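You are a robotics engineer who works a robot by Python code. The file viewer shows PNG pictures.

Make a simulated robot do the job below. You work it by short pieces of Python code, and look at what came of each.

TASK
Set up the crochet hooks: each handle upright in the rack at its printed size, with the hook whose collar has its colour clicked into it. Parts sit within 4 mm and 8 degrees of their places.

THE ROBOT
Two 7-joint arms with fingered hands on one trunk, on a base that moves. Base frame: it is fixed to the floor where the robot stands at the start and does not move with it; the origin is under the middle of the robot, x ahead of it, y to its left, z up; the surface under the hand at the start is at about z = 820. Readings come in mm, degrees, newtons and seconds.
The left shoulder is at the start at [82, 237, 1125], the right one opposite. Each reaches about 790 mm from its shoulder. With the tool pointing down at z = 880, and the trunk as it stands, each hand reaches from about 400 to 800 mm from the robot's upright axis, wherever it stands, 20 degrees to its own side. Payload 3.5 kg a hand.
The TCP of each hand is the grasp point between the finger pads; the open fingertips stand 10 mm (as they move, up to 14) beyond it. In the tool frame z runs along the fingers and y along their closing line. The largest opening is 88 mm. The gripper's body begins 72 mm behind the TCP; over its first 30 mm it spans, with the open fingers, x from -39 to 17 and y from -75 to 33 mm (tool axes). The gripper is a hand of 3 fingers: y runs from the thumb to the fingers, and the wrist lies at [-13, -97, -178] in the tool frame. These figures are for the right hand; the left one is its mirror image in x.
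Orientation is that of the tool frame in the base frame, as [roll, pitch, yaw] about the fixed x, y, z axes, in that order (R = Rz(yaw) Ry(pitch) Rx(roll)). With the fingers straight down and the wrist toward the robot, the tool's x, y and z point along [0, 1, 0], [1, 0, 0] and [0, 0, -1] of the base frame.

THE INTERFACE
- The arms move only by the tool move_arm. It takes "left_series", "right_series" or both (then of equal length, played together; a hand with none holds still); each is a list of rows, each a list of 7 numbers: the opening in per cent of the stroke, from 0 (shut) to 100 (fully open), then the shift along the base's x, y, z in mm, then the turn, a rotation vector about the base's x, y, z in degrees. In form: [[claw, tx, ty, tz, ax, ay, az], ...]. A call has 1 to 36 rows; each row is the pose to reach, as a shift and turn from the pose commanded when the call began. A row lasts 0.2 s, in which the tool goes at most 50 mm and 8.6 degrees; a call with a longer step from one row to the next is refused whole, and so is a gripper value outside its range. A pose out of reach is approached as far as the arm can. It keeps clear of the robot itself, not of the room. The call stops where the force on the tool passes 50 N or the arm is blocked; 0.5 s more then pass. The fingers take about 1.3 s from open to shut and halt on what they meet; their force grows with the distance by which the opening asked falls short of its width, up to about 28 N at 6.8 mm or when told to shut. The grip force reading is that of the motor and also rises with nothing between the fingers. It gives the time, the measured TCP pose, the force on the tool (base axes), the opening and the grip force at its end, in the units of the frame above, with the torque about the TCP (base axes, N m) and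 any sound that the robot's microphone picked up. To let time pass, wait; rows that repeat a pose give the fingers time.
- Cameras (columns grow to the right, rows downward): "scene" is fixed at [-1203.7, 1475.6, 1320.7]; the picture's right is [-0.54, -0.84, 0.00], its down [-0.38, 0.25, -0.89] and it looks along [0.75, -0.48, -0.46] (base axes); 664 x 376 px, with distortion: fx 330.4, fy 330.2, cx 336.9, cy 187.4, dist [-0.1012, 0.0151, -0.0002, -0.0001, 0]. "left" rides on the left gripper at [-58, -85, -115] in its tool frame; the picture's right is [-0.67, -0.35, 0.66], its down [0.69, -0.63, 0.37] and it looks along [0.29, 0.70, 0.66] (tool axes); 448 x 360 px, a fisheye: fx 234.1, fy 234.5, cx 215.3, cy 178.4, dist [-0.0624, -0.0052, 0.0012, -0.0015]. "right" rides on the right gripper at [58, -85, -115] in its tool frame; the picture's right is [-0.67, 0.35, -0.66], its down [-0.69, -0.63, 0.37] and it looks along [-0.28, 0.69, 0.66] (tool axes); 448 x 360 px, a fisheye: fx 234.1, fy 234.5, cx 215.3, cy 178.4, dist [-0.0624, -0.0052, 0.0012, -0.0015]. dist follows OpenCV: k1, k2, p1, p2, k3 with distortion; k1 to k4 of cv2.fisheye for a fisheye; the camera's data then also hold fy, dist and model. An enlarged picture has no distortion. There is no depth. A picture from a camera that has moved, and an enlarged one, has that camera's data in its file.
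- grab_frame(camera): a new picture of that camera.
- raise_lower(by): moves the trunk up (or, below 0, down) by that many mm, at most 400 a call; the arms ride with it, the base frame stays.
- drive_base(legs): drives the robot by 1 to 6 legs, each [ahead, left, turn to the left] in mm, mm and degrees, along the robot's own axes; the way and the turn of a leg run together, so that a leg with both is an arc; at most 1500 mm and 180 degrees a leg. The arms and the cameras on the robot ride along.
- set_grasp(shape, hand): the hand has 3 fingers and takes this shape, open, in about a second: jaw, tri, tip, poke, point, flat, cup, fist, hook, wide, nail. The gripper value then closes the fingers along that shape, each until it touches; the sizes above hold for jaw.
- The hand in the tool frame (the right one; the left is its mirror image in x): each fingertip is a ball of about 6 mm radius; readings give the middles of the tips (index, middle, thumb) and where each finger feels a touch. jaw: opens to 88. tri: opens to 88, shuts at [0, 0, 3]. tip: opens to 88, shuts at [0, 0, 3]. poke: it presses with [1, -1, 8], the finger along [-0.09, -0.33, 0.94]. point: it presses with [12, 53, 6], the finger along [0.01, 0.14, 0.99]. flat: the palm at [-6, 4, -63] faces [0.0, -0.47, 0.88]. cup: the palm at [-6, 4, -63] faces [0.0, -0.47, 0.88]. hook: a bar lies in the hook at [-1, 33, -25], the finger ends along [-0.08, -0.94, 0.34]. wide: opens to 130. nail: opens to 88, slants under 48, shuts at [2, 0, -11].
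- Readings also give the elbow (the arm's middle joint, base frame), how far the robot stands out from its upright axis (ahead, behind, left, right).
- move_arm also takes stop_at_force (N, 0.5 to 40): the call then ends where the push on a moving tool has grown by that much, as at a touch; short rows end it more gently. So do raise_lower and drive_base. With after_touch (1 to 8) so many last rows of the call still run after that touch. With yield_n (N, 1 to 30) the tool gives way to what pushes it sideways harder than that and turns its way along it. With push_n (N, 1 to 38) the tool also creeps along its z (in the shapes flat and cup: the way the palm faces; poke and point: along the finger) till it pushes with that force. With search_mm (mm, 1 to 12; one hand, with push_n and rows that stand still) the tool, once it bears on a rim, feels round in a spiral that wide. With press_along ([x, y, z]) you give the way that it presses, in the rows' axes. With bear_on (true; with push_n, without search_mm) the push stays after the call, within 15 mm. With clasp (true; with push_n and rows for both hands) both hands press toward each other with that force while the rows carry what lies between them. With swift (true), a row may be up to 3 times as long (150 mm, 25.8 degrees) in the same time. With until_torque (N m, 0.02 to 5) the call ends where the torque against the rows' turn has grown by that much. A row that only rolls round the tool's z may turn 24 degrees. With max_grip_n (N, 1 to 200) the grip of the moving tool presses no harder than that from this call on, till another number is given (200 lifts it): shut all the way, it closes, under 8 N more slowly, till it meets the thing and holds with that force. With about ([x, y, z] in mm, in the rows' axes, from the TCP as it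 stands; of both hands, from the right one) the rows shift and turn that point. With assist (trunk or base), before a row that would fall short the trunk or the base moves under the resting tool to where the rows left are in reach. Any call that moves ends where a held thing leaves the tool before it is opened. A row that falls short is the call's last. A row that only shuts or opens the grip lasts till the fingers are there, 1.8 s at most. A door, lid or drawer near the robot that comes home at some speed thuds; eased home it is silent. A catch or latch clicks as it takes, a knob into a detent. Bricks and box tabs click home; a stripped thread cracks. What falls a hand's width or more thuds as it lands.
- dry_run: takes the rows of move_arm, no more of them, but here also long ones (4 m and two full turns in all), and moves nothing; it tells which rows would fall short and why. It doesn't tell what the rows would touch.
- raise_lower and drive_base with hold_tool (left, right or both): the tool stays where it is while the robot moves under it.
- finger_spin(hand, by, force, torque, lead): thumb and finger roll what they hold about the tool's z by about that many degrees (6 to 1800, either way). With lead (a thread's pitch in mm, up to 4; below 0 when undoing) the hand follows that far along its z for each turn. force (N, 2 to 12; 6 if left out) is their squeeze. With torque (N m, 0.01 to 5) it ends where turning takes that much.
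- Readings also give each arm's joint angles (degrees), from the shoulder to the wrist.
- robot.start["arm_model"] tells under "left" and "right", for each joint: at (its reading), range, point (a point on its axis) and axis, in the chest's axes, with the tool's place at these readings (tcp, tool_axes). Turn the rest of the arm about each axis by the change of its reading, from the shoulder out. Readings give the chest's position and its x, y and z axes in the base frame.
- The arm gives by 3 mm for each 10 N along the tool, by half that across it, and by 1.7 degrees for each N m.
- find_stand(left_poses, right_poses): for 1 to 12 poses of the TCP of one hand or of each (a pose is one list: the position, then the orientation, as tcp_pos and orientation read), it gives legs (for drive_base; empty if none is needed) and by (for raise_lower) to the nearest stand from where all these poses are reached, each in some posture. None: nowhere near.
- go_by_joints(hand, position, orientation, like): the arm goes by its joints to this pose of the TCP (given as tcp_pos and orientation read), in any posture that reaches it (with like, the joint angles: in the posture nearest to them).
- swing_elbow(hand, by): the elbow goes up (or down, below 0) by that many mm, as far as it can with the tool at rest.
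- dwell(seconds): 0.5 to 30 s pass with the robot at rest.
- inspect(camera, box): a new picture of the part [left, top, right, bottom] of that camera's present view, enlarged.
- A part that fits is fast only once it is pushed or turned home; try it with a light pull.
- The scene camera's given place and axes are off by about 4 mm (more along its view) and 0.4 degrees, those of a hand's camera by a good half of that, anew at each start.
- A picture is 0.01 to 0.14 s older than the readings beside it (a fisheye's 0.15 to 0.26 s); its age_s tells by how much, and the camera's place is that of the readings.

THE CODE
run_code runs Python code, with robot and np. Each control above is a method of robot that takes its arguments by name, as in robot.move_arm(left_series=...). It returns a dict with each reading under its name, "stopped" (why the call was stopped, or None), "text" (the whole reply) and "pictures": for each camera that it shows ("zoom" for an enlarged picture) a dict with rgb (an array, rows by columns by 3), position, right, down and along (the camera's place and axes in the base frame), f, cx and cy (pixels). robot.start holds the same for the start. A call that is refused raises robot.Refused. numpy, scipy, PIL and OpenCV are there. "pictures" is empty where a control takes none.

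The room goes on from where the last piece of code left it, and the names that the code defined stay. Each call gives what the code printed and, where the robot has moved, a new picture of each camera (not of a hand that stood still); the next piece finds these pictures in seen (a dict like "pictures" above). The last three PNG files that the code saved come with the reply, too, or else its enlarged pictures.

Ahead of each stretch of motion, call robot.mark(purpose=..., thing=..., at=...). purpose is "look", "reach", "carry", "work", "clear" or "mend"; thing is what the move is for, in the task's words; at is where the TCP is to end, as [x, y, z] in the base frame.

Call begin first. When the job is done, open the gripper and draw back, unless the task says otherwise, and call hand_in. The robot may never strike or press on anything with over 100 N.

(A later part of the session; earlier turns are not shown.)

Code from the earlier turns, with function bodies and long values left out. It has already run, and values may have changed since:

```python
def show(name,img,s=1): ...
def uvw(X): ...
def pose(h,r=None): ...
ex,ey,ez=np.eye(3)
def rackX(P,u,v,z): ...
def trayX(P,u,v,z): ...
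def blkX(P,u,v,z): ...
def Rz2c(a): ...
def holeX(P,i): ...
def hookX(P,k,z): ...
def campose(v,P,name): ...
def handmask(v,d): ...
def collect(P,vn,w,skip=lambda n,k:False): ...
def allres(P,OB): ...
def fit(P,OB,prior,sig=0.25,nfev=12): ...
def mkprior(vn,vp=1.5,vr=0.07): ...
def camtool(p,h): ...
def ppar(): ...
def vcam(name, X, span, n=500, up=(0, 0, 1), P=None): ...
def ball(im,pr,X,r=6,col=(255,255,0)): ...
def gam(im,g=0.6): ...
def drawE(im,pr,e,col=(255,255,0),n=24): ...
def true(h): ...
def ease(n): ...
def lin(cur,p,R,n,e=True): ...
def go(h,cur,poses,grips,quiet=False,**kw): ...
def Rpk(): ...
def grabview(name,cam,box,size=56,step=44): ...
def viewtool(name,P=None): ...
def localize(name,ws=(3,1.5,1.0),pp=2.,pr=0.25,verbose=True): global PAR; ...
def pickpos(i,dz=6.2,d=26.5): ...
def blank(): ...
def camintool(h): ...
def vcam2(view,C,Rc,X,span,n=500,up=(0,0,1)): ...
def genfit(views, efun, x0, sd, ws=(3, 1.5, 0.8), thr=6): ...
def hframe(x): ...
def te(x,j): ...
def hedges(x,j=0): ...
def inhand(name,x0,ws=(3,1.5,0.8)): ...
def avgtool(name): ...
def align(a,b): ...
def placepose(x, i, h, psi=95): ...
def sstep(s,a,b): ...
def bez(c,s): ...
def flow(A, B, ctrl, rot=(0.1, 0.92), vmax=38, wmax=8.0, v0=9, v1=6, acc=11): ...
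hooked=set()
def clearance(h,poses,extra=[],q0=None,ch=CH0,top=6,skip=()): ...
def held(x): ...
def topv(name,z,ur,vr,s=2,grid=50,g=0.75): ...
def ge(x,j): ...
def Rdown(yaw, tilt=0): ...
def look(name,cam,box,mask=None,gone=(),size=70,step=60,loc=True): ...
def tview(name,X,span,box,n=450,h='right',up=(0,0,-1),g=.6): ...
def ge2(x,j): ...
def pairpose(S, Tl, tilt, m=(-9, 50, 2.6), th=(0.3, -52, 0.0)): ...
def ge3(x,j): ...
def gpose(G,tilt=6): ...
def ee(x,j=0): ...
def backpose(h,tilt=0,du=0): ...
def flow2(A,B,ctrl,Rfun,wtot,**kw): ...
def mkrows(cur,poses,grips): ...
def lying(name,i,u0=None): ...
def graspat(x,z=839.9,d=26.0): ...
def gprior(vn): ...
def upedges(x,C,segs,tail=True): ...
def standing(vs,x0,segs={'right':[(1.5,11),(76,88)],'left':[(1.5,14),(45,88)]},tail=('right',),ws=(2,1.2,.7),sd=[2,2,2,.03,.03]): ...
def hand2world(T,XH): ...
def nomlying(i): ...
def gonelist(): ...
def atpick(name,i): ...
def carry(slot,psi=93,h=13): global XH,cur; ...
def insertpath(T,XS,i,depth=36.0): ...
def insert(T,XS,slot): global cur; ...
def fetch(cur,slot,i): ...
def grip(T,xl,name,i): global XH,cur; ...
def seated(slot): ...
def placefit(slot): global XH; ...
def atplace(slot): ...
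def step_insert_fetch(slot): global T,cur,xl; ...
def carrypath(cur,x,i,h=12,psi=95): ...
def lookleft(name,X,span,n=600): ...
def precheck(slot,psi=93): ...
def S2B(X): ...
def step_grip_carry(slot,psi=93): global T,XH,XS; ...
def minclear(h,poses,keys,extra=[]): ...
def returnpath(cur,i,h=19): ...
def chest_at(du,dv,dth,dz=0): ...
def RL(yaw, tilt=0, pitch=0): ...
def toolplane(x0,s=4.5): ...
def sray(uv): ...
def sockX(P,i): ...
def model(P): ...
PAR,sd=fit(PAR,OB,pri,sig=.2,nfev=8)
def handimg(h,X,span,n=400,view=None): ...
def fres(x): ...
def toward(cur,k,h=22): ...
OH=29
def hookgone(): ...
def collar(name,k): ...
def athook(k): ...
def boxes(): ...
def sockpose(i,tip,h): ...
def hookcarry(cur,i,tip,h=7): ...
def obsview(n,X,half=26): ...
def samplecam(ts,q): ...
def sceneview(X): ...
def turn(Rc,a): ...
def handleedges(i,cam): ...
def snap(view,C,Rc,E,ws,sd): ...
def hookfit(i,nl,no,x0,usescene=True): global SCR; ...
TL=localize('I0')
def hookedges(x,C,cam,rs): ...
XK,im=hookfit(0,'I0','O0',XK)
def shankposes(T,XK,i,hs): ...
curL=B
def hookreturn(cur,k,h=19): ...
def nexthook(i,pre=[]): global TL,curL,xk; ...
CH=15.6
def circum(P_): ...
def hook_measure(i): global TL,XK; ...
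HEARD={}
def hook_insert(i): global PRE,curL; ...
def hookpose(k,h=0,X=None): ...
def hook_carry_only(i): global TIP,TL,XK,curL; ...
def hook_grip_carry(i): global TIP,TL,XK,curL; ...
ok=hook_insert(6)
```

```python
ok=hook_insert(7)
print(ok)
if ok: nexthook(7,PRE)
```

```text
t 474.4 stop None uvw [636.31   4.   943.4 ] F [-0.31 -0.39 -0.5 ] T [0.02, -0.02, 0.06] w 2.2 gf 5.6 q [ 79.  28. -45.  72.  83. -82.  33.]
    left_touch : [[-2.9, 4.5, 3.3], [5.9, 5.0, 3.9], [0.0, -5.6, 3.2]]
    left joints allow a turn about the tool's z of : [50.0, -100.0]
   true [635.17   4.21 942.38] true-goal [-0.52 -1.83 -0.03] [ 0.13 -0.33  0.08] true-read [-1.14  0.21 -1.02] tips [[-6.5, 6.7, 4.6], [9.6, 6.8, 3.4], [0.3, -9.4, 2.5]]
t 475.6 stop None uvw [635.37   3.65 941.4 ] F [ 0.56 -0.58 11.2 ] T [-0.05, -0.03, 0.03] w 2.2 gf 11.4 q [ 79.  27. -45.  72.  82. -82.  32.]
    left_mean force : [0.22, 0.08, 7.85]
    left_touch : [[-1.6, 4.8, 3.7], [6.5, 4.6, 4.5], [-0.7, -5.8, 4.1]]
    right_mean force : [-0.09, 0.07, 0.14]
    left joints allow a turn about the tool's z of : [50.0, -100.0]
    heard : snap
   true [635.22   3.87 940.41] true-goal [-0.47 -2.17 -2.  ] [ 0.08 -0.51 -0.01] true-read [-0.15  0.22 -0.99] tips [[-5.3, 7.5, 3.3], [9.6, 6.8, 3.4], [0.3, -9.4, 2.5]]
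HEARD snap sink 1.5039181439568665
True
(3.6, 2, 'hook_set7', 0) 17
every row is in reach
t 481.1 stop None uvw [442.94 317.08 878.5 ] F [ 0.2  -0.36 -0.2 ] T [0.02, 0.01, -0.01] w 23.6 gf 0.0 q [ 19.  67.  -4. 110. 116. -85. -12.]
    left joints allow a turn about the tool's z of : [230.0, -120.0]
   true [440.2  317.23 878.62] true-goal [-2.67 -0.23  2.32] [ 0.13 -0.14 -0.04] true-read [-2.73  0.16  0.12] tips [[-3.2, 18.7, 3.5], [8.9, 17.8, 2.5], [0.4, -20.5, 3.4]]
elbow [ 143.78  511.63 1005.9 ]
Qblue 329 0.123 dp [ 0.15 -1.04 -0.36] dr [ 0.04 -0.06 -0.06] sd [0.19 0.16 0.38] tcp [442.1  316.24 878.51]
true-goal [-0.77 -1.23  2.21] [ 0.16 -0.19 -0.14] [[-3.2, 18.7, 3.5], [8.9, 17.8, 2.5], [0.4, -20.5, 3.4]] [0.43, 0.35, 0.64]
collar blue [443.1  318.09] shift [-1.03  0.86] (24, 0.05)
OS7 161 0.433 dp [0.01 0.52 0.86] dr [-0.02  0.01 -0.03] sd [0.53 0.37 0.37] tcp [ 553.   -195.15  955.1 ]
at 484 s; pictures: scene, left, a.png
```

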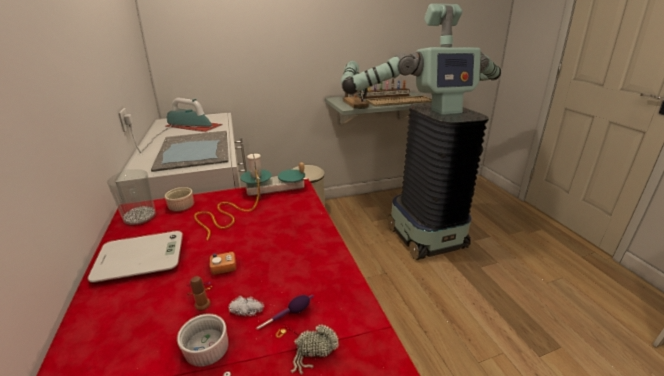

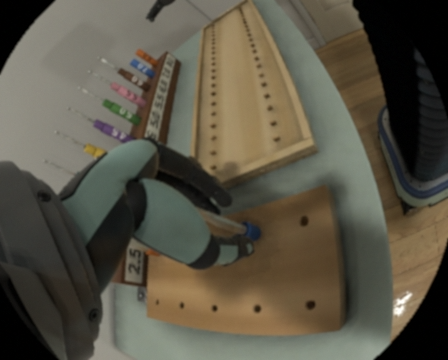

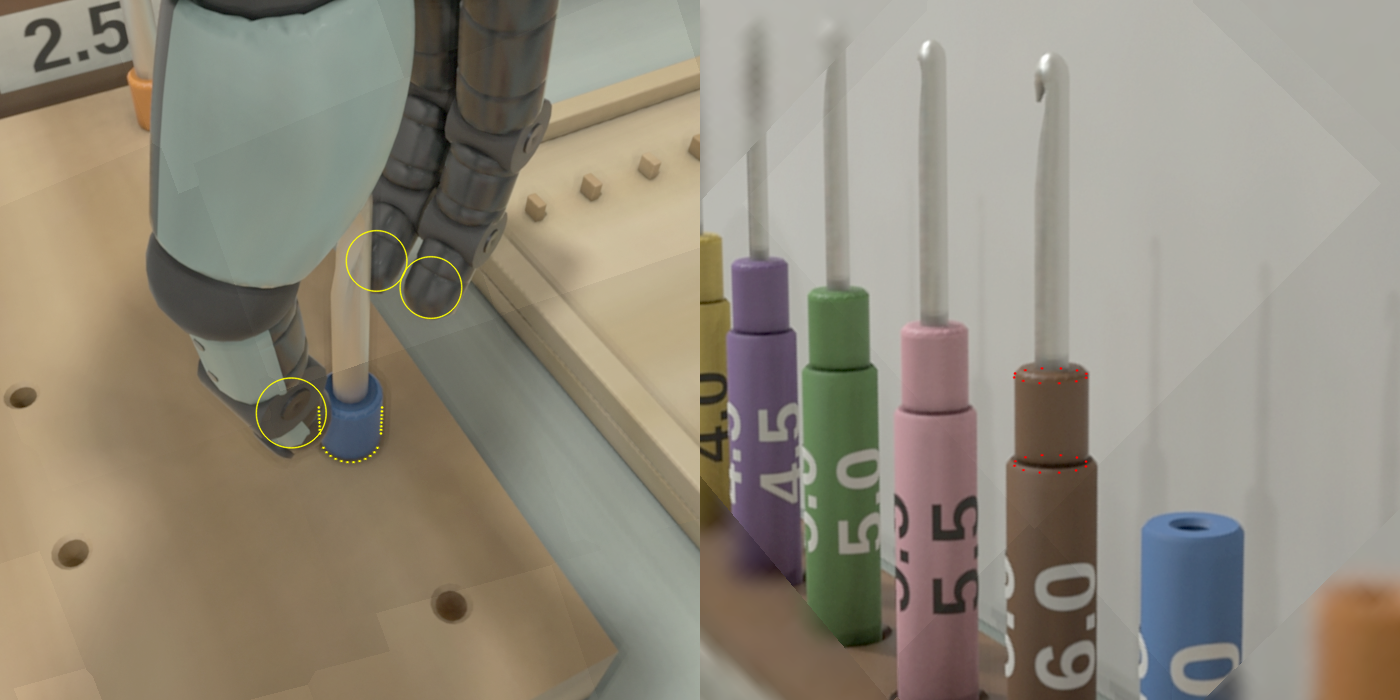

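```python
hook_grip_carry(8)
```

```text
t 488.7 stop None uvw [442.57 319.67 857.3 ] F [ 0.39 -0.31  0.3 ] T [0.01, 0.0, 0.01] w 7.9 gf 5.6 q [ 18.  64.  -4. 109. 115. -85. -14.]
    left_touch : [[-2.9, 7.4, 3.6], [6.6, 6.0, 3.0], [0.2, -4.8, 2.5]]
    left joints allow a turn about the tool's z of : [230.0, -110.0]
   true [439.81 320.45 856.76] true-goal [-2.04  2.12 -0.54] [-0.3   0.18 -0.13] true-read [-2.76  0.78 -0.54] tips [[-5.1, 10.5, 4.3], [9.3, 8.5, 2.9], [0.2, -9.5, 2.1]]
[[-3.2, 7.5, 3.1], [6.7, 6.4, 3.0], [-0.1, -5.3, 1.7]] [[-5.4, 9.0, 2.9], [9.9, 7.7, 3.2], [-0.5, -8.9, 1.2]] [0.05, -0.23, -0.34] 5.6
centre [1.65 1.31]
(7.0, 15, 'handle8', 16) [[442.0, 318.0, 867.0], [442.0, 318.0, 886.0], [443.0, 313.0, 915.0], [449.0, 292.0, 946.0], [458.0, 260.0, 964.0], [468.0, 224.0, 974.0], [480.0, 188.0, 981.0], [493.0, 153.0, 985.0], [507.0, 117.0, 987.0], [522.0, 82.0, 988.0], [540.0, 47.0, 987.0], [559.0, 15.0, 985.0], [580.0, -13.0, 981.0], [601.0, -30.0, 976.0], [619.0, -38.0, 970.0], [631.0, -40.0, 965.0], [636.0, -40.0, 961.0]]
every row is in reach
t 493.1 stop None uvw [637.02 -40.06 961.  ] F [ 0.29 -0.34  0.2 ] T [-0.03, 0.0, 0.0] w 8.6 gf 5.8 q [ 84.  21. -45.  65.  82. -83.  34.]
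    left_touch : [[-3.0, 7.3, 3.2], [6.0, 6.4, 3.0], [-0.9, -4.3, 1.6]]
    left joints allow a turn about the tool's z of : [40.0, -90.0]
   true [635.41 -39.42 960.56] true-goal [-0.68  0.46 -0.52] [ 0.02  0.02 -0.02] true-read [-1.6   0.64 -0.44] tips [[-5.4, 9.0, 2.9], [9.9, 7.7, 3.2], [-0.5, -8.9, 1.2]]
elbow [ 379.79  240.55 1070.1 ]
[[-3.2, 6.9, 2.6], [6.5, 5.8, 3.3], [-0.8, -5.3, 2.0]] [[-5.4, 9.0, 2.9], [9.9, 7.7, 3.2], [-0.5, -8.9, 1.2]] [-0.23, -0.32, -0.34] 5.5
I8 224 0.084 dp [0.75 0.27 0.86] dr [ 0.13  0.01 -0.01] sd [0.26 0.38 0.22] tcp [636.73 -38.87 961.37]
true-goal [0.63 1.01 0.29] [ 0.13 -0.07 -0.  ]
O8 137 0.208 dp [-0.11 -0.49 -0.17] dr [ 0.01  0.01 -0.03] sd [0.47 0.3  0.33] tcp [ 553.14 -196.13  954.12]
tip-socket [0.71 1.22 6.77] lean deg [ 1.87 -1.67] [0.06 0.05 0.08 0.01 0.  ] (70, 0.047) tip in tool [ 2.14  0.44 26.6 ]
at 496 s; pictures: scene, left, a.png
```

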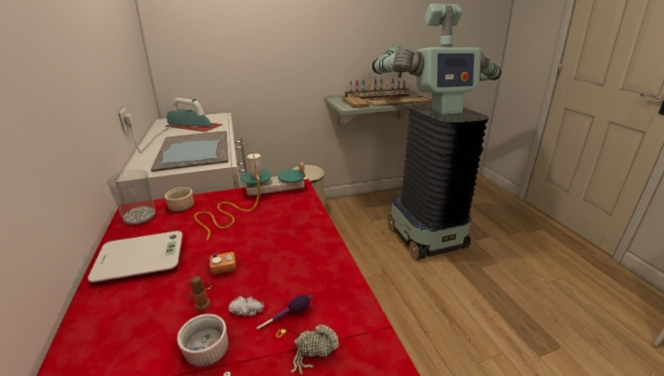

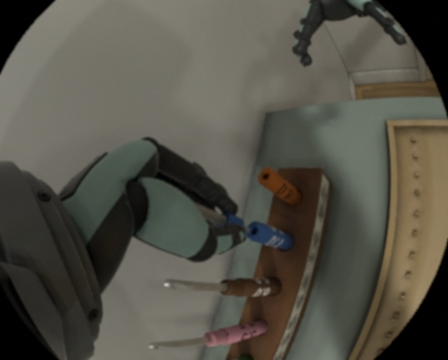

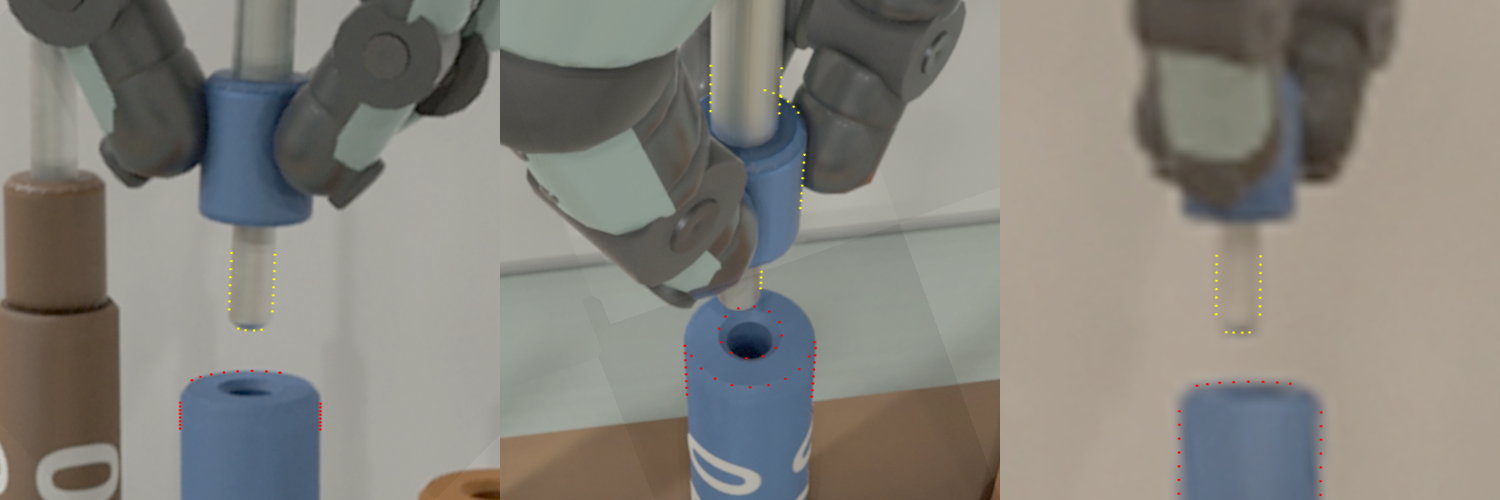

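```python
ok=hook_insert(8)
print(ok)
if ok: nexthook(8,PRE)
```

```text
t 499.9 stop None uvw [635.2  -38.27 941.8 ] F [0.55 0.66 0.8 ] T [-0.01, 0.01, -0.03] w 6.3 gf 5.8 q [ 80.  22. -45.  69.  78. -79.  34.]
    left_touch : [[-2.7, 5.6, 3.6], [5.6, 4.9, 3.0], [-0.4, -5.0, 2.5]]
    left joints allow a turn about the tool's z of : [50.0, -90.0]
   true [634.03 -40.81 941.19] true-goal [-1.12 -1.5  -0.86] [-0.28  0.11  0.01] true-read [-1.17 -2.55 -0.61] tips [[-5.4, 9.0, 2.9], [9.9, 7.7, 3.2], [-0.4, -10.2, 3.4]]
t 501.2 stop None uvw [635.66 -40.42 940.4 ] F [0.14 0.24 9.6 ] T [0.01, -0.03, 0.0] w 6.4 gf 10.8 q [ 80.  22. -45.  68.  78. -78.  34.]
    left_mean force : [-0.22, 0.31, 7.25]
    left_touch : [[-3.5, 8.0, 3.6], [5.7, 5.2, 4.5], [0.9, -5.0, 1.9]]
    right_mean force : [-0.03, 0.28, 0.18]
    left joints allow a turn about the tool's z of : [50.0, -90.0]
    heard : snap
   true [634.19 -40.14 940.37] true-goal [-0.96 -0.82 -1.68] [-0.46 -0.12 -0.02] true-read [-1.47  0.28 -0.03] tips [[-4.8, 8.2, 2.3], [9.1, 8.9, 3.4], [-1.2, -7.9, 1.9]]
HEARD snap sink 1.666812180099896
True
(4.0, 1, 'hook_orange', 14) 17
every row is in reach
t 506.7 stop None uvw [569.27 317.86 877.7 ] F [-0.6  -0.88  0.8 ] T [-0.03, 0.0, -0.02] w 26.1 gf 0.0 q [ 46.  55. -18.  78. 116. -93. -20.]
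    left joints allow a turn about the tool's z of : [80.0, -130.0]
   true [567.   317.48 876.85] true-goal [-1.51 -0.26  0.55] [-0.35  0.47  0.25] true-read [-2.27 -0.38 -0.85] tips [[-4.8, 19.0, 2.7], [8.7, 19.3, 2.9], [0.2, -19.4, 1.4]]
elbow [ 252.26  451.6  1006.3 ]
Qorange 252 0.074 dp [-0.71 -1.07  1.24] dr [0.21 0.09 0.01] sd [0.31 0.13 0.21] tcp [567.56 316.86 878.45]
true-goal [-0.96 -0.88  2.15] [-0.18  0.49  0.28] [[-4.8, 19.0, 2.7], [8.7, 19.3, 2.9], [0.2, -19.4, 1.4]] [0.25, -0.21, 0.02]
collar orange [569.37 317.33] shift [-0.4  -0.17] (25, 0.075)
OS8 126 0.27 dp [-0.16 -0.14  0.72] dr [ 0.02 -0.   -0.  ] sd [0.53 0.33 0.39] tcp [ 552.95 -195.73  955.05]
at 510 s; pictures: scene, left, a.png
```

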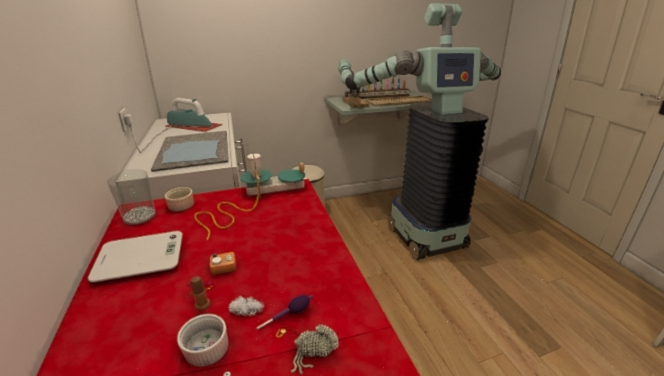

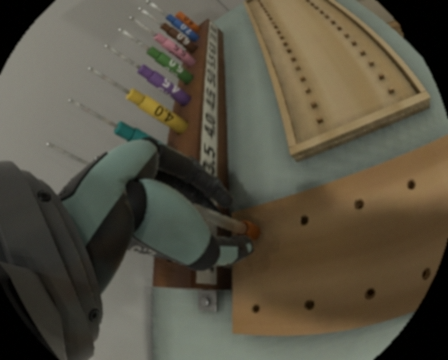

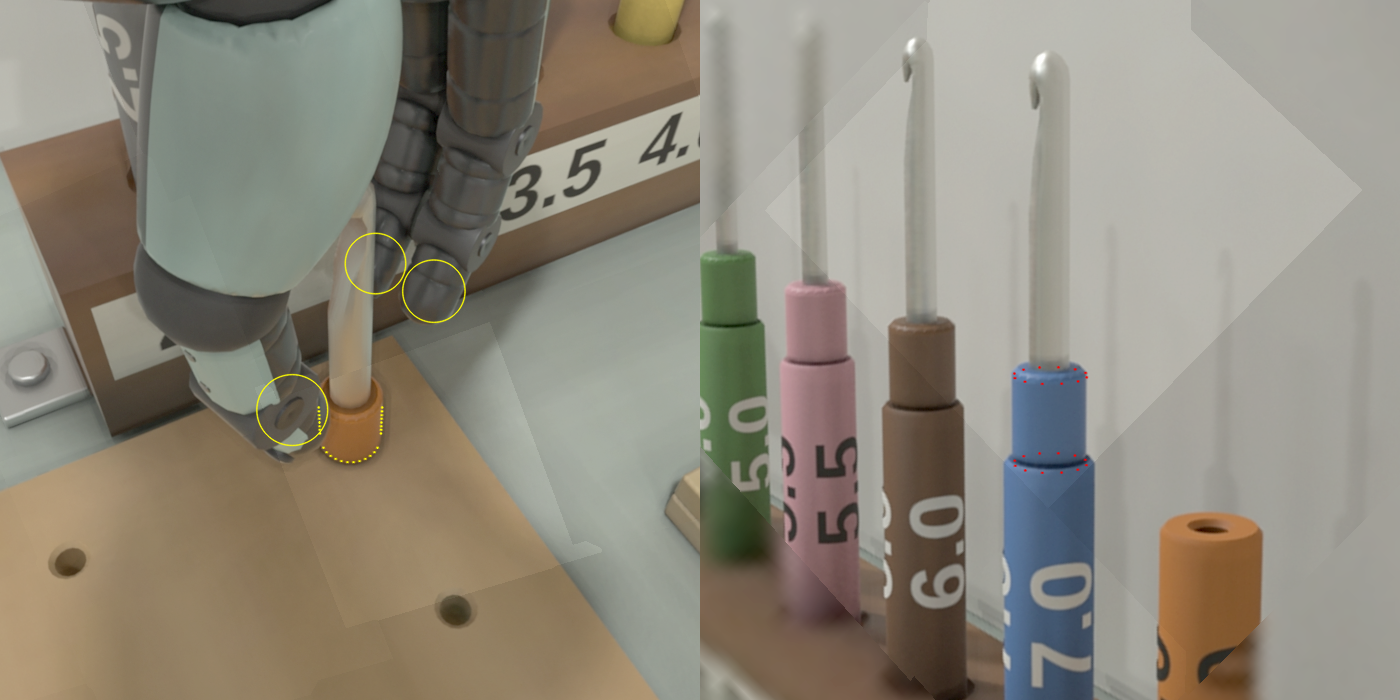

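```python
hook_grip_carry(9)
```

```text
t 514.3 stop None uvw [569.72 319.32 856.3 ] F [ 0.42 -0.82  0.9 ] T [-0.01, -0.03, 0.01] w 6.1 gf 3.8 q [ 45.  54. -18.  77. 114. -92. -23.]
    left_touch : [[-2.8, 5.0, 3.4], [5.5, 4.0, 2.8], [-1.1, -6.0, 1.7]]
    left joints allow a turn about the tool's z of : [70.0, -130.0]
   true [566.13 317.5  855.67] true-goal [-1.98 -0.06 -1.63] [ 0.07 -0.08 -0.43] true-read [-3.59 -1.82 -0.63] tips [[-5.3, 8.9, 3.5], [9.8, 7.0, 3.5], [0.0, -11.9, 2.7]]
[[-3.5, 4.6, 3.5], [6.6, 3.7, 3.1], [0.2, -6.0, 1.9]] [[-5.0, 9.7, 3.9], [9.5, 6.8, 3.8], [-0.1, -11.2, 2.9]] [0.12, -0.24, 0.13] 4.1
centre [ 0.6  -0.01]
(7.0, 15, 'handle9', 16) [[568.0, 318.0, 867.0], [568.0, 317.0, 887.0], [568.0, 311.0, 916.0], [566.0, 288.0, 946.0], [564.0, 253.0, 963.0], [563.0, 216.0, 974.0], [562.0, 178.0, 980.0], [562.0, 139.0, 984.0], [564.0, 101.0, 987.0], [567.0, 62.0, 988.0], [571.0, 23.0, 987.0], [578.0, -15.0, 986.0], [589.0, -48.0, 982.0], [603.0, -72.0, 977.0], [619.0, -83.0, 971.0], [631.0, -85.0, 965.0], [637.0, -85.0, 961.0]]
every row is in reach
t 518.9 stop None uvw [637.69 -85.17 958.6 ] F [-0.12  0.07 -0.1 ] T [0.0, 0.01, 0.01] w 4.7 gf 5.6 q [ 87.  13. -45.  56.  78. -81.  33.]
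    left_touch : [[-3.0, 5.9, 1.8], [5.7, 3.9, 3.9], [-0.7, -6.2, 3.8]]
    left joints allow a turn about the tool's z of : [30.0, -70.0]
   true [636.58 -85.94 957.07] true-goal [-0.14 -0.5  -4.05] [ 0.13 -0.28 -0.16] true-read [-1.1  -0.77 -1.53] tips [[-5.5, 8.7, 3.1], [9.5, 7.8, 3.4], [-0.4, -10.6, 4.0]]
elbow [ 378.2   195.37 1079.1 ]
[[-3.5, 6.1, 3.7], [5.9, 3.8, 2.5], [-0.9, -5.8, 3.1]] [[-5.5, 8.7, 3.1], [9.5, 7.8, 3.4], [-0.4, -10.6, 4.0]] [0.22, -0.13, -0.12] 5.4
I9 164 0.078 dp [ 1.73 -0.48  0.92] dr [ 0.31 -0.03  0.07] sd [0.34 0.45 0.29] tcp [638.89 -84.74 958.61]
true-goal [ 2.18  0.69 -2.51] [ 0.46 -0.34 -0.17]
O9 89 0.183 dp [-0.   -0.81 -0.06] dr [0.   0.   0.02] sd [0.53 0.35 0.38] tcp [ 553.24 -196.34  954.23]
tip-socket [1.55 0.45 5.25] lean deg [-0.94 -0.45] [0.07 0.05 0.06 0.01 0.  ] (68, 0.062) tip in tool [ 1.15  0.21 25.34]
at 522 s; pictures: scene, left, a.png
```

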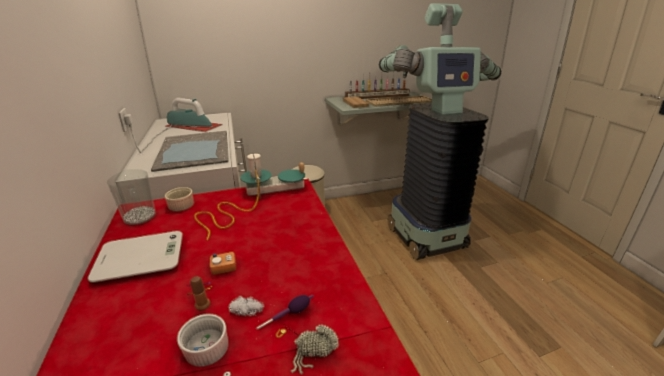

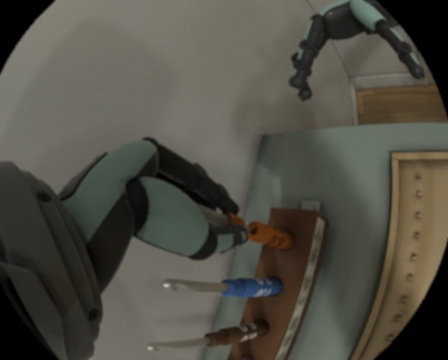

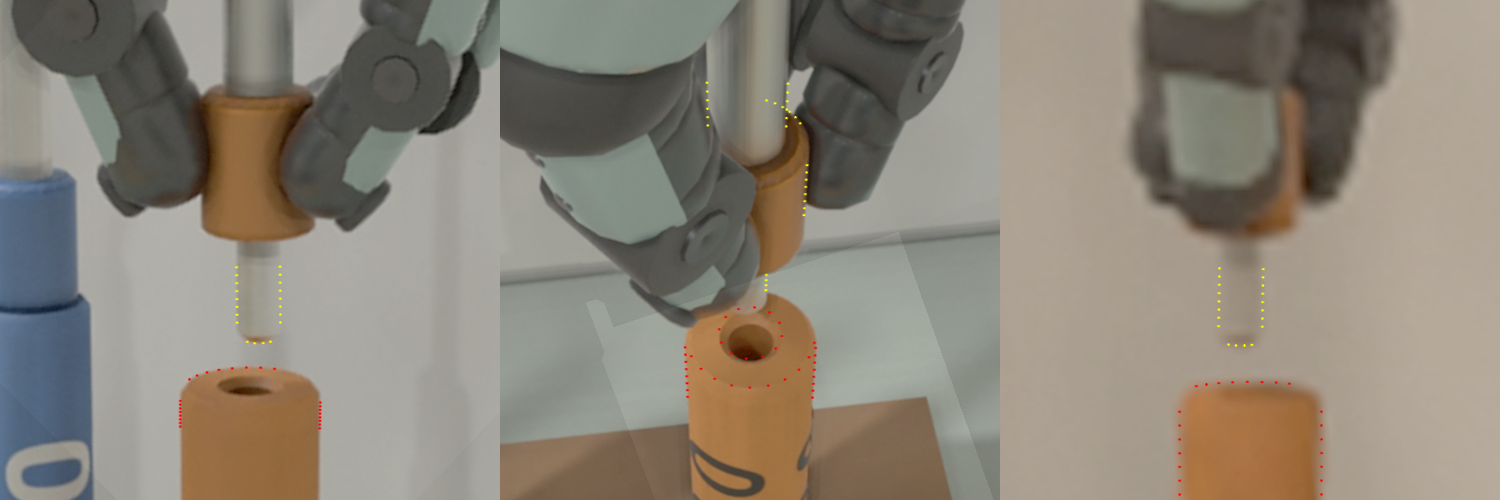

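```python
h0=XK[2]-sockX(PAR,9)[2]
path=shankposes(TL,XK,9,[max(3.5,h0-2.5),1.5,-1.0,-4.5,-8.5,-11,-12.5,-18])
print(robot.dry_run(left_series=mkrows(TL,path,[0]*40))['text'])
```

```text
every row is in reach
left fingertips at the last pose, as now bent (base frame): [[595.0, -254.0, 934.0], [606.0, -245.0, 933.0], [588.0, -236.0, 933.0]]
at 524 s; pictures: scene
```

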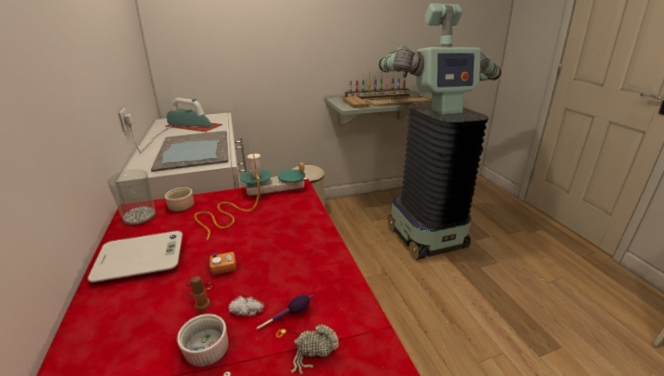

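```python
def retreat(start):
    p1=(start[0]+[0,0,52],start[1]);first=[(start[0]+[0,0,a],start[1]) for a in(9,27,52)]
    Bt=(S2B(np.array([470.,130.,1030.])),start[1])
    mid=flow(p1,Bt,[p1[0]+[0,0,70],S2B(np.array([560.,20.,1045.]))],rot=(0.15,0.8),vmax=42,v0=56,v1=6)
    return first+mid
hooked.add(9)
pt=retreat(path[-2]);print([uvw(p).round().tolist() for p,R in pt]);m=minclear('left',pt,['hook','handle','wall']);print(m)
d=robot.dry_run(left_series=mkrows(TL,path[:-1]+pt,[0]*40))['text'];print(d)
hooked.discard(9)
ok=hook_insert(9);print(ok)
if ok:
    hooked.add(9);start=PRE[-1];pt=retreat(start)
    m=minclear('left',pt,['hook','handle','wall']);print(m)
    d=robot.dry_run(left_series=mkrows(curL,PRE+pt,[OH]*40))['text'].split('\n')[0];print(d)
    if m[0]>=1.5 and d.startswith('every'):
        robot.mark(purpose='clear',thing='orange hook',at=list(map(float,pt[-1][0])))
        r,t=go('left',curL,PRE+[start],[0]*len(PRE)+[OH],quiet=True);curL=start
        n=len(pt);g=[OH]*6+list(np.linspace(OH,100,n-6+1)[1:])
        r,t=go('left',curL,pt,g);curL=pt[-1]
```

```text
[[638.0, -85.0, 950.0], [638.0, -85.0, 968.0], [638.0, -85.0, 993.0], [631.0, -76.0, 1022.0], [609.0, -47.0, 1039.0], [585.0, -15.0, 1043.0], [560.0, 17.0, 1043.0], [535.0, 49.0, 1041.0], [513.0, 76.0, 1037.0], [496.0, 98.0, 1034.0], [483.0, 114.0, 1032.0], [474.0, 125.0, 1031.0], [470.0, 130.0, 1030.0]]
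(2.4, 2, 'hook_set9', 0)
every row is in reach
left fingertips at the last pose, as now bent (base frame): [[487.0, -3.0, 1028.0], [498.0, 6.0, 1028.0], [480.0, 15.0, 1028.0]]
t 528.0 stop None uvw [638.34 -85.31 940.8 ] F [ 0.14  0.66 -0.1 ] T [-0.01, 0.02, -0.04] w 4.7 gf 5.1 q [ 85.  13. -45.  56.  78. -79.  32.]
    left_touch : [[-3.2, 6.6, 2.8], [5.5, 3.9, 3.3], [-1.3, -6.5, 3.3]]
    left joints allow a turn about the tool's z of : [30.0, -70.0]
   true [634.69 -86.46 941.15] true-goal [-3.07 -1.46  0.28] [-0.51 -0.11 -0.04] true-read [-3.65 -1.15  0.35] tips [[-5.5, 8.7, 3.1], [9.5, 7.8, 3.4], [-0.4, -10.6, 4.0]]
t 529.2 stop None uvw [636.23 -85.14 939.5 ] F [0.67 0.59 9.8 ] T [0.01, -0.04, 0.01] w 4.7 gf 11.0 q [ 85.  13. -45.  56.  77. -78.  32.]
    left_mean force : [0.38, -0.09, 6.93]
    left_touch : [[-2.5, 6.0, 3.6], [6.3, 3.9, 5.7], [-0.2, -4.8, 2.1]]
    right_mean force : [-0.16, 0.21, -0.04]
    left joints allow a turn about the tool's z of : [30.0, -70.0]
    heard : snap
   true [633.26 -85.42 938.63] true-goal [-4.51 -0.42 -2.25] [-0.69 -0.3  -0.03] true-read [-2.97 -0.28 -0.87] tips [[-5.9, 8.0, 3.7], [10.4, 6.0, 3.0], [0.0, -8.9, 1.3]]
HEARD snap sink 1.8112314700340448
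True
(2.4, 2, 'hook_set9', 0)
every row is in reach
t 534.7 stop None uvw [ 469.4   130.69 1032.4 ] F [-0.58 -0.56 -0.3 ] T [-0.02, 0.0, 0.01] w 83.2 gf 0.1 q [  66.   59.  -30.  122.  107. -101.   59.]
    left joints allow a turn about the tool's z of : [80.0, -130.0]
   true [ 465.96  128.46 1030.9 ] true-goal [-4.04 -1.54  0.9 ] [-0.52  0.15  0.01] true-read [-3.44 -2.23 -1.5 ] tips [[-5.5, 48.8, 1.9], [9.2, 50.0, 3.0], [0.5, -50.3, 1.4]]
at 535 s; pictures: scene, left
```

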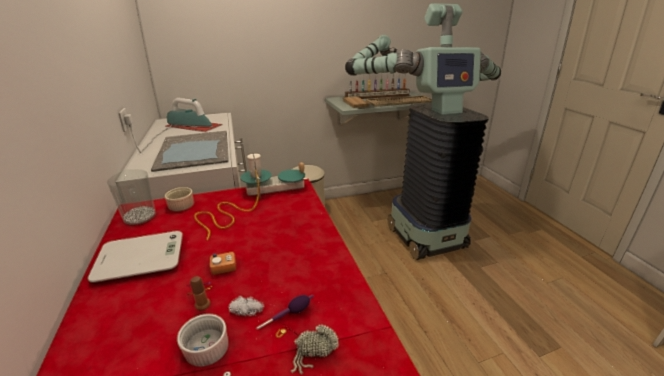

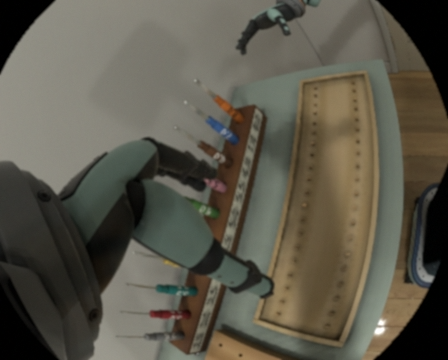

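```python
print(HEARD)
import cv2
from PIL import Image
def zz(cam,box,name,rot=None,g=0.7):
    p=robot.inspect(camera=cam,box=box)['pictures']['zoom'];im=p['rgb']
    if rot is not None: im=np.ascontiguousarray(np.rot90(im,rot))
    im=gam(im,g);s=1200/max(im.shape[:2]);im=cv2.resize(im,None,fx=s,fy=s,interpolation=cv2.INTER_CUBIC)
    Image.fromarray(im.astype(np.uint8)).save(name);return p
p1=zz('scene',[338,66,428,112],'a.png')
p2=zz('left',[165,70,285,225],'b.png',rot=-1)
p3=zz('left',[110,220,260,360],'c.png',rot=-1)
```

```text
{1: 'snap', 2: 'snap', 3: 'snap', 4: 'snap', 5: 'snap', 6: 'snap', 7: 'snap', 8: 'snap', 9: 'snap'}
at 538 s; pictures: a.png, b.png, c.png
```

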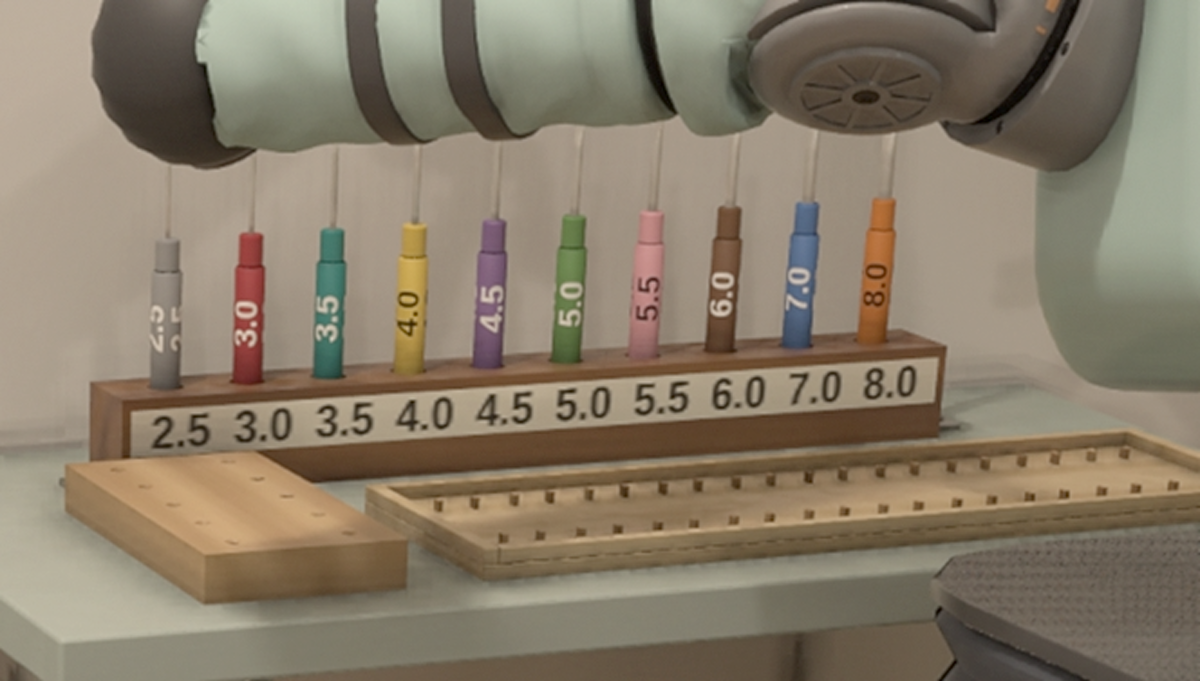

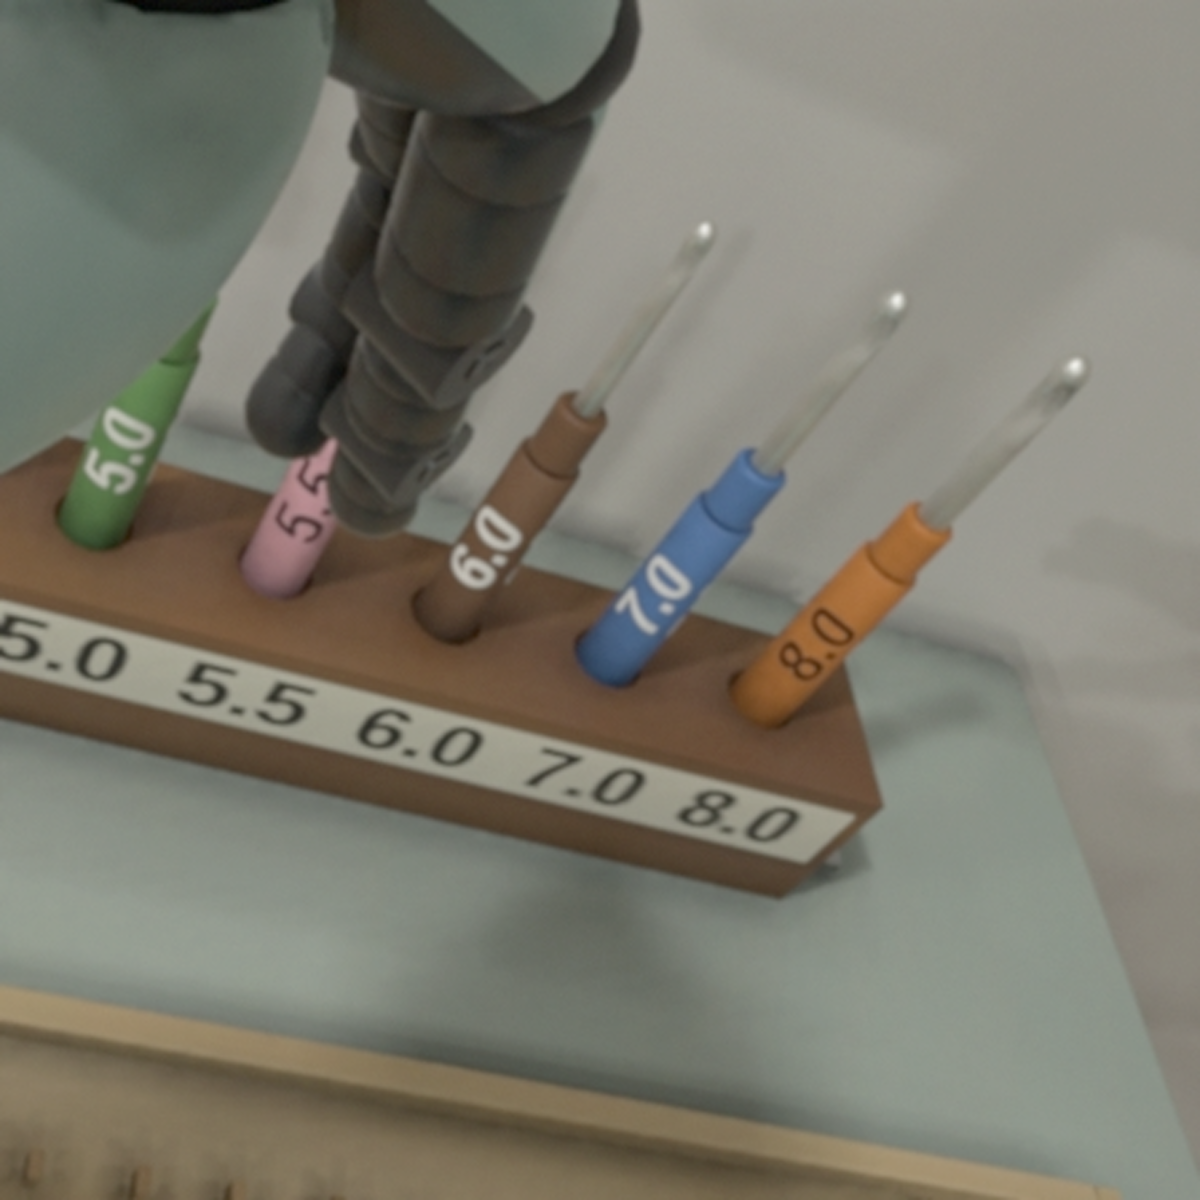

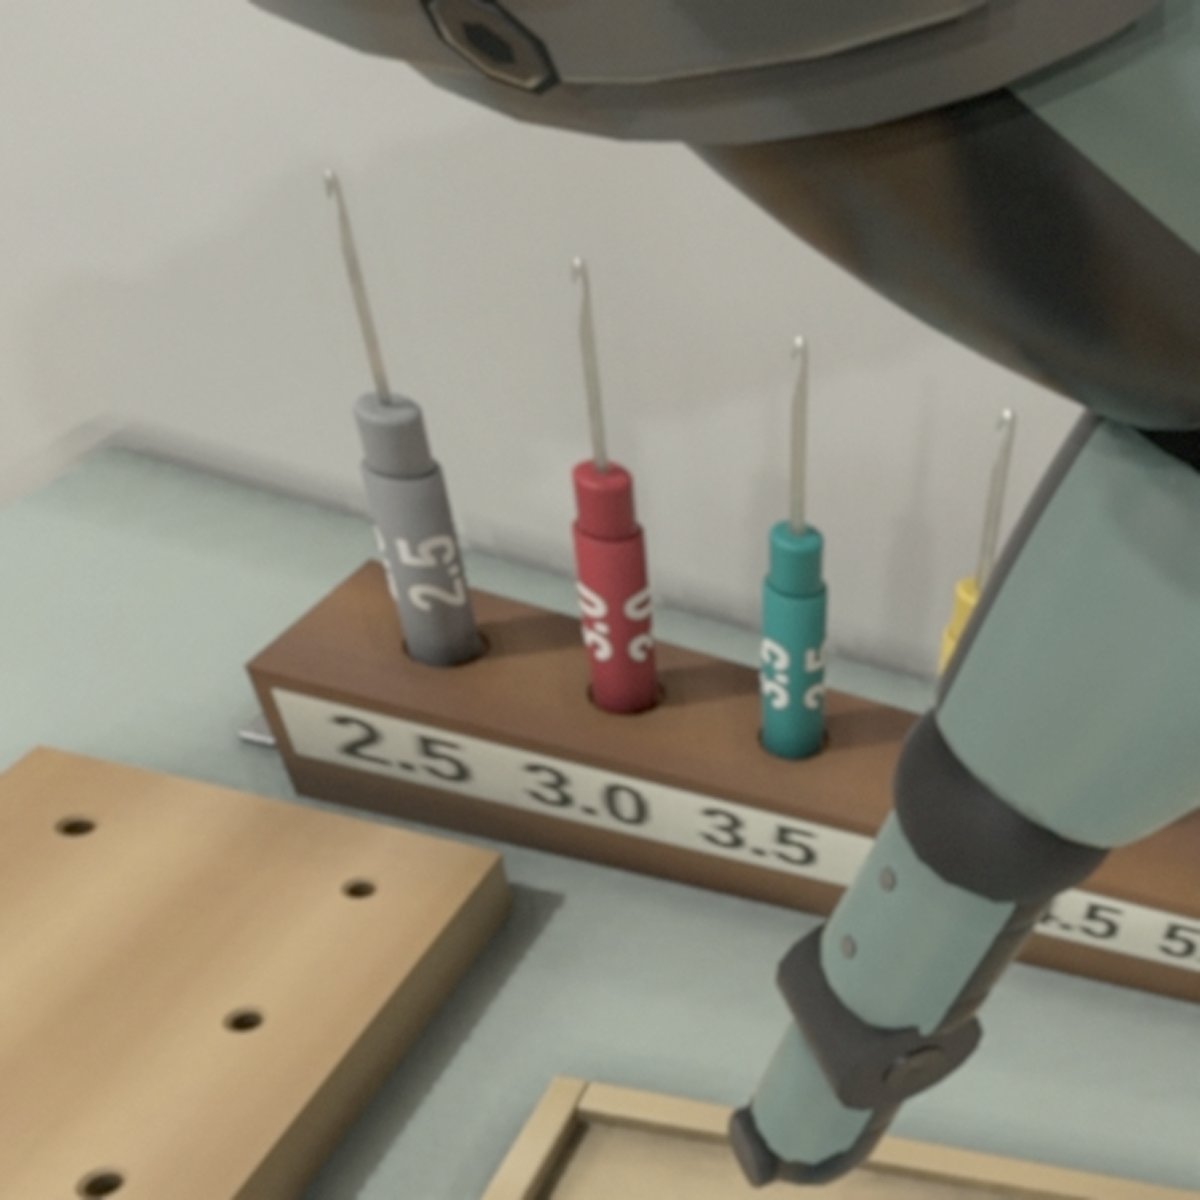

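```python
S=sockX(PAR,9);obsview('OS9',S+[0,0,25]);im2,pr=vcam('OS9',S+[0,0,20],130,900);im2=gam(im2,.65)
for z in(0,CH): drawE(im2,pr,('c',S+[0,0,z],ex,ey,6.37,0,360),(255,0,0),12)
show('a.png',im2)
for h in('left','right'):
    print(h,uvw(pose(h)[0]),minclear(h,[pose(h)],['hook','handle','wall']))
```

```text
OS9 81 0.247 dp [-0.09 -0.78  0.83] dr [ 0.01 -0.01  0.05] sd [0.54 0.44 0.41] tcp [ 553.09 -196.26  955.17]
left [ 469.4   130.69 1032.4 ] (138.5, 4, 'hook_set5', 0)
right [ 552.81 -195.93  954.2 ] (110.5, 1, 'handle9', 0)
at 540 s; pictures: a.png
```

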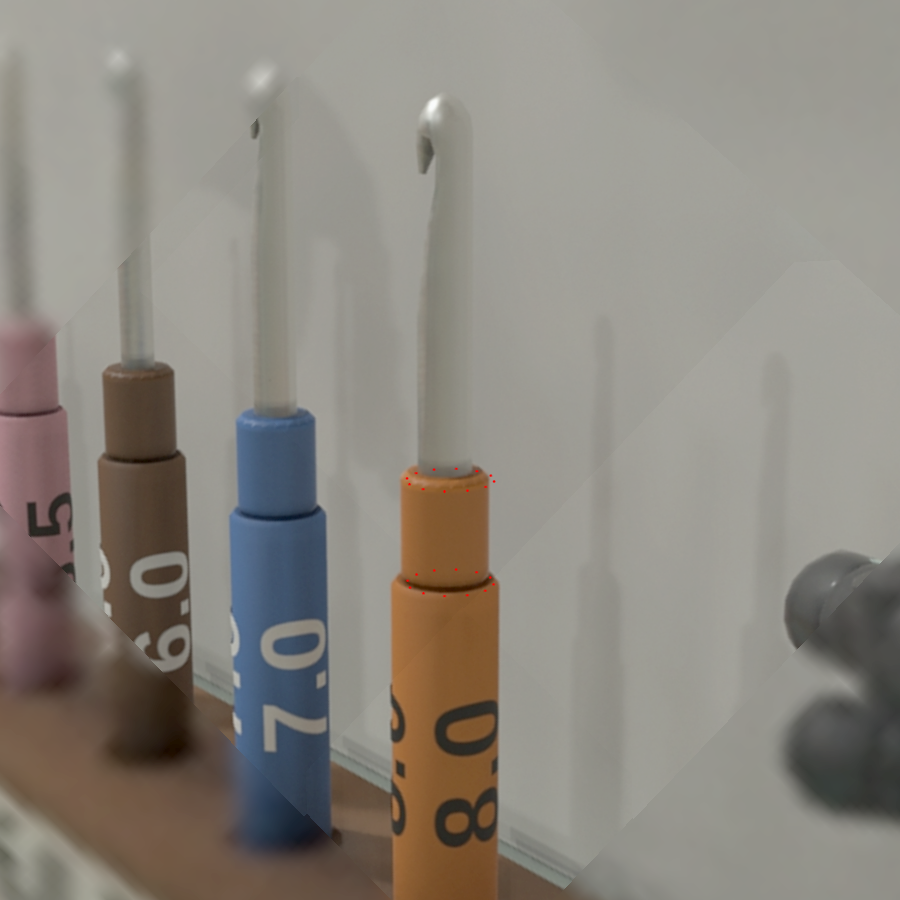

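Request:
hand_in()

```text
Handed in.
```

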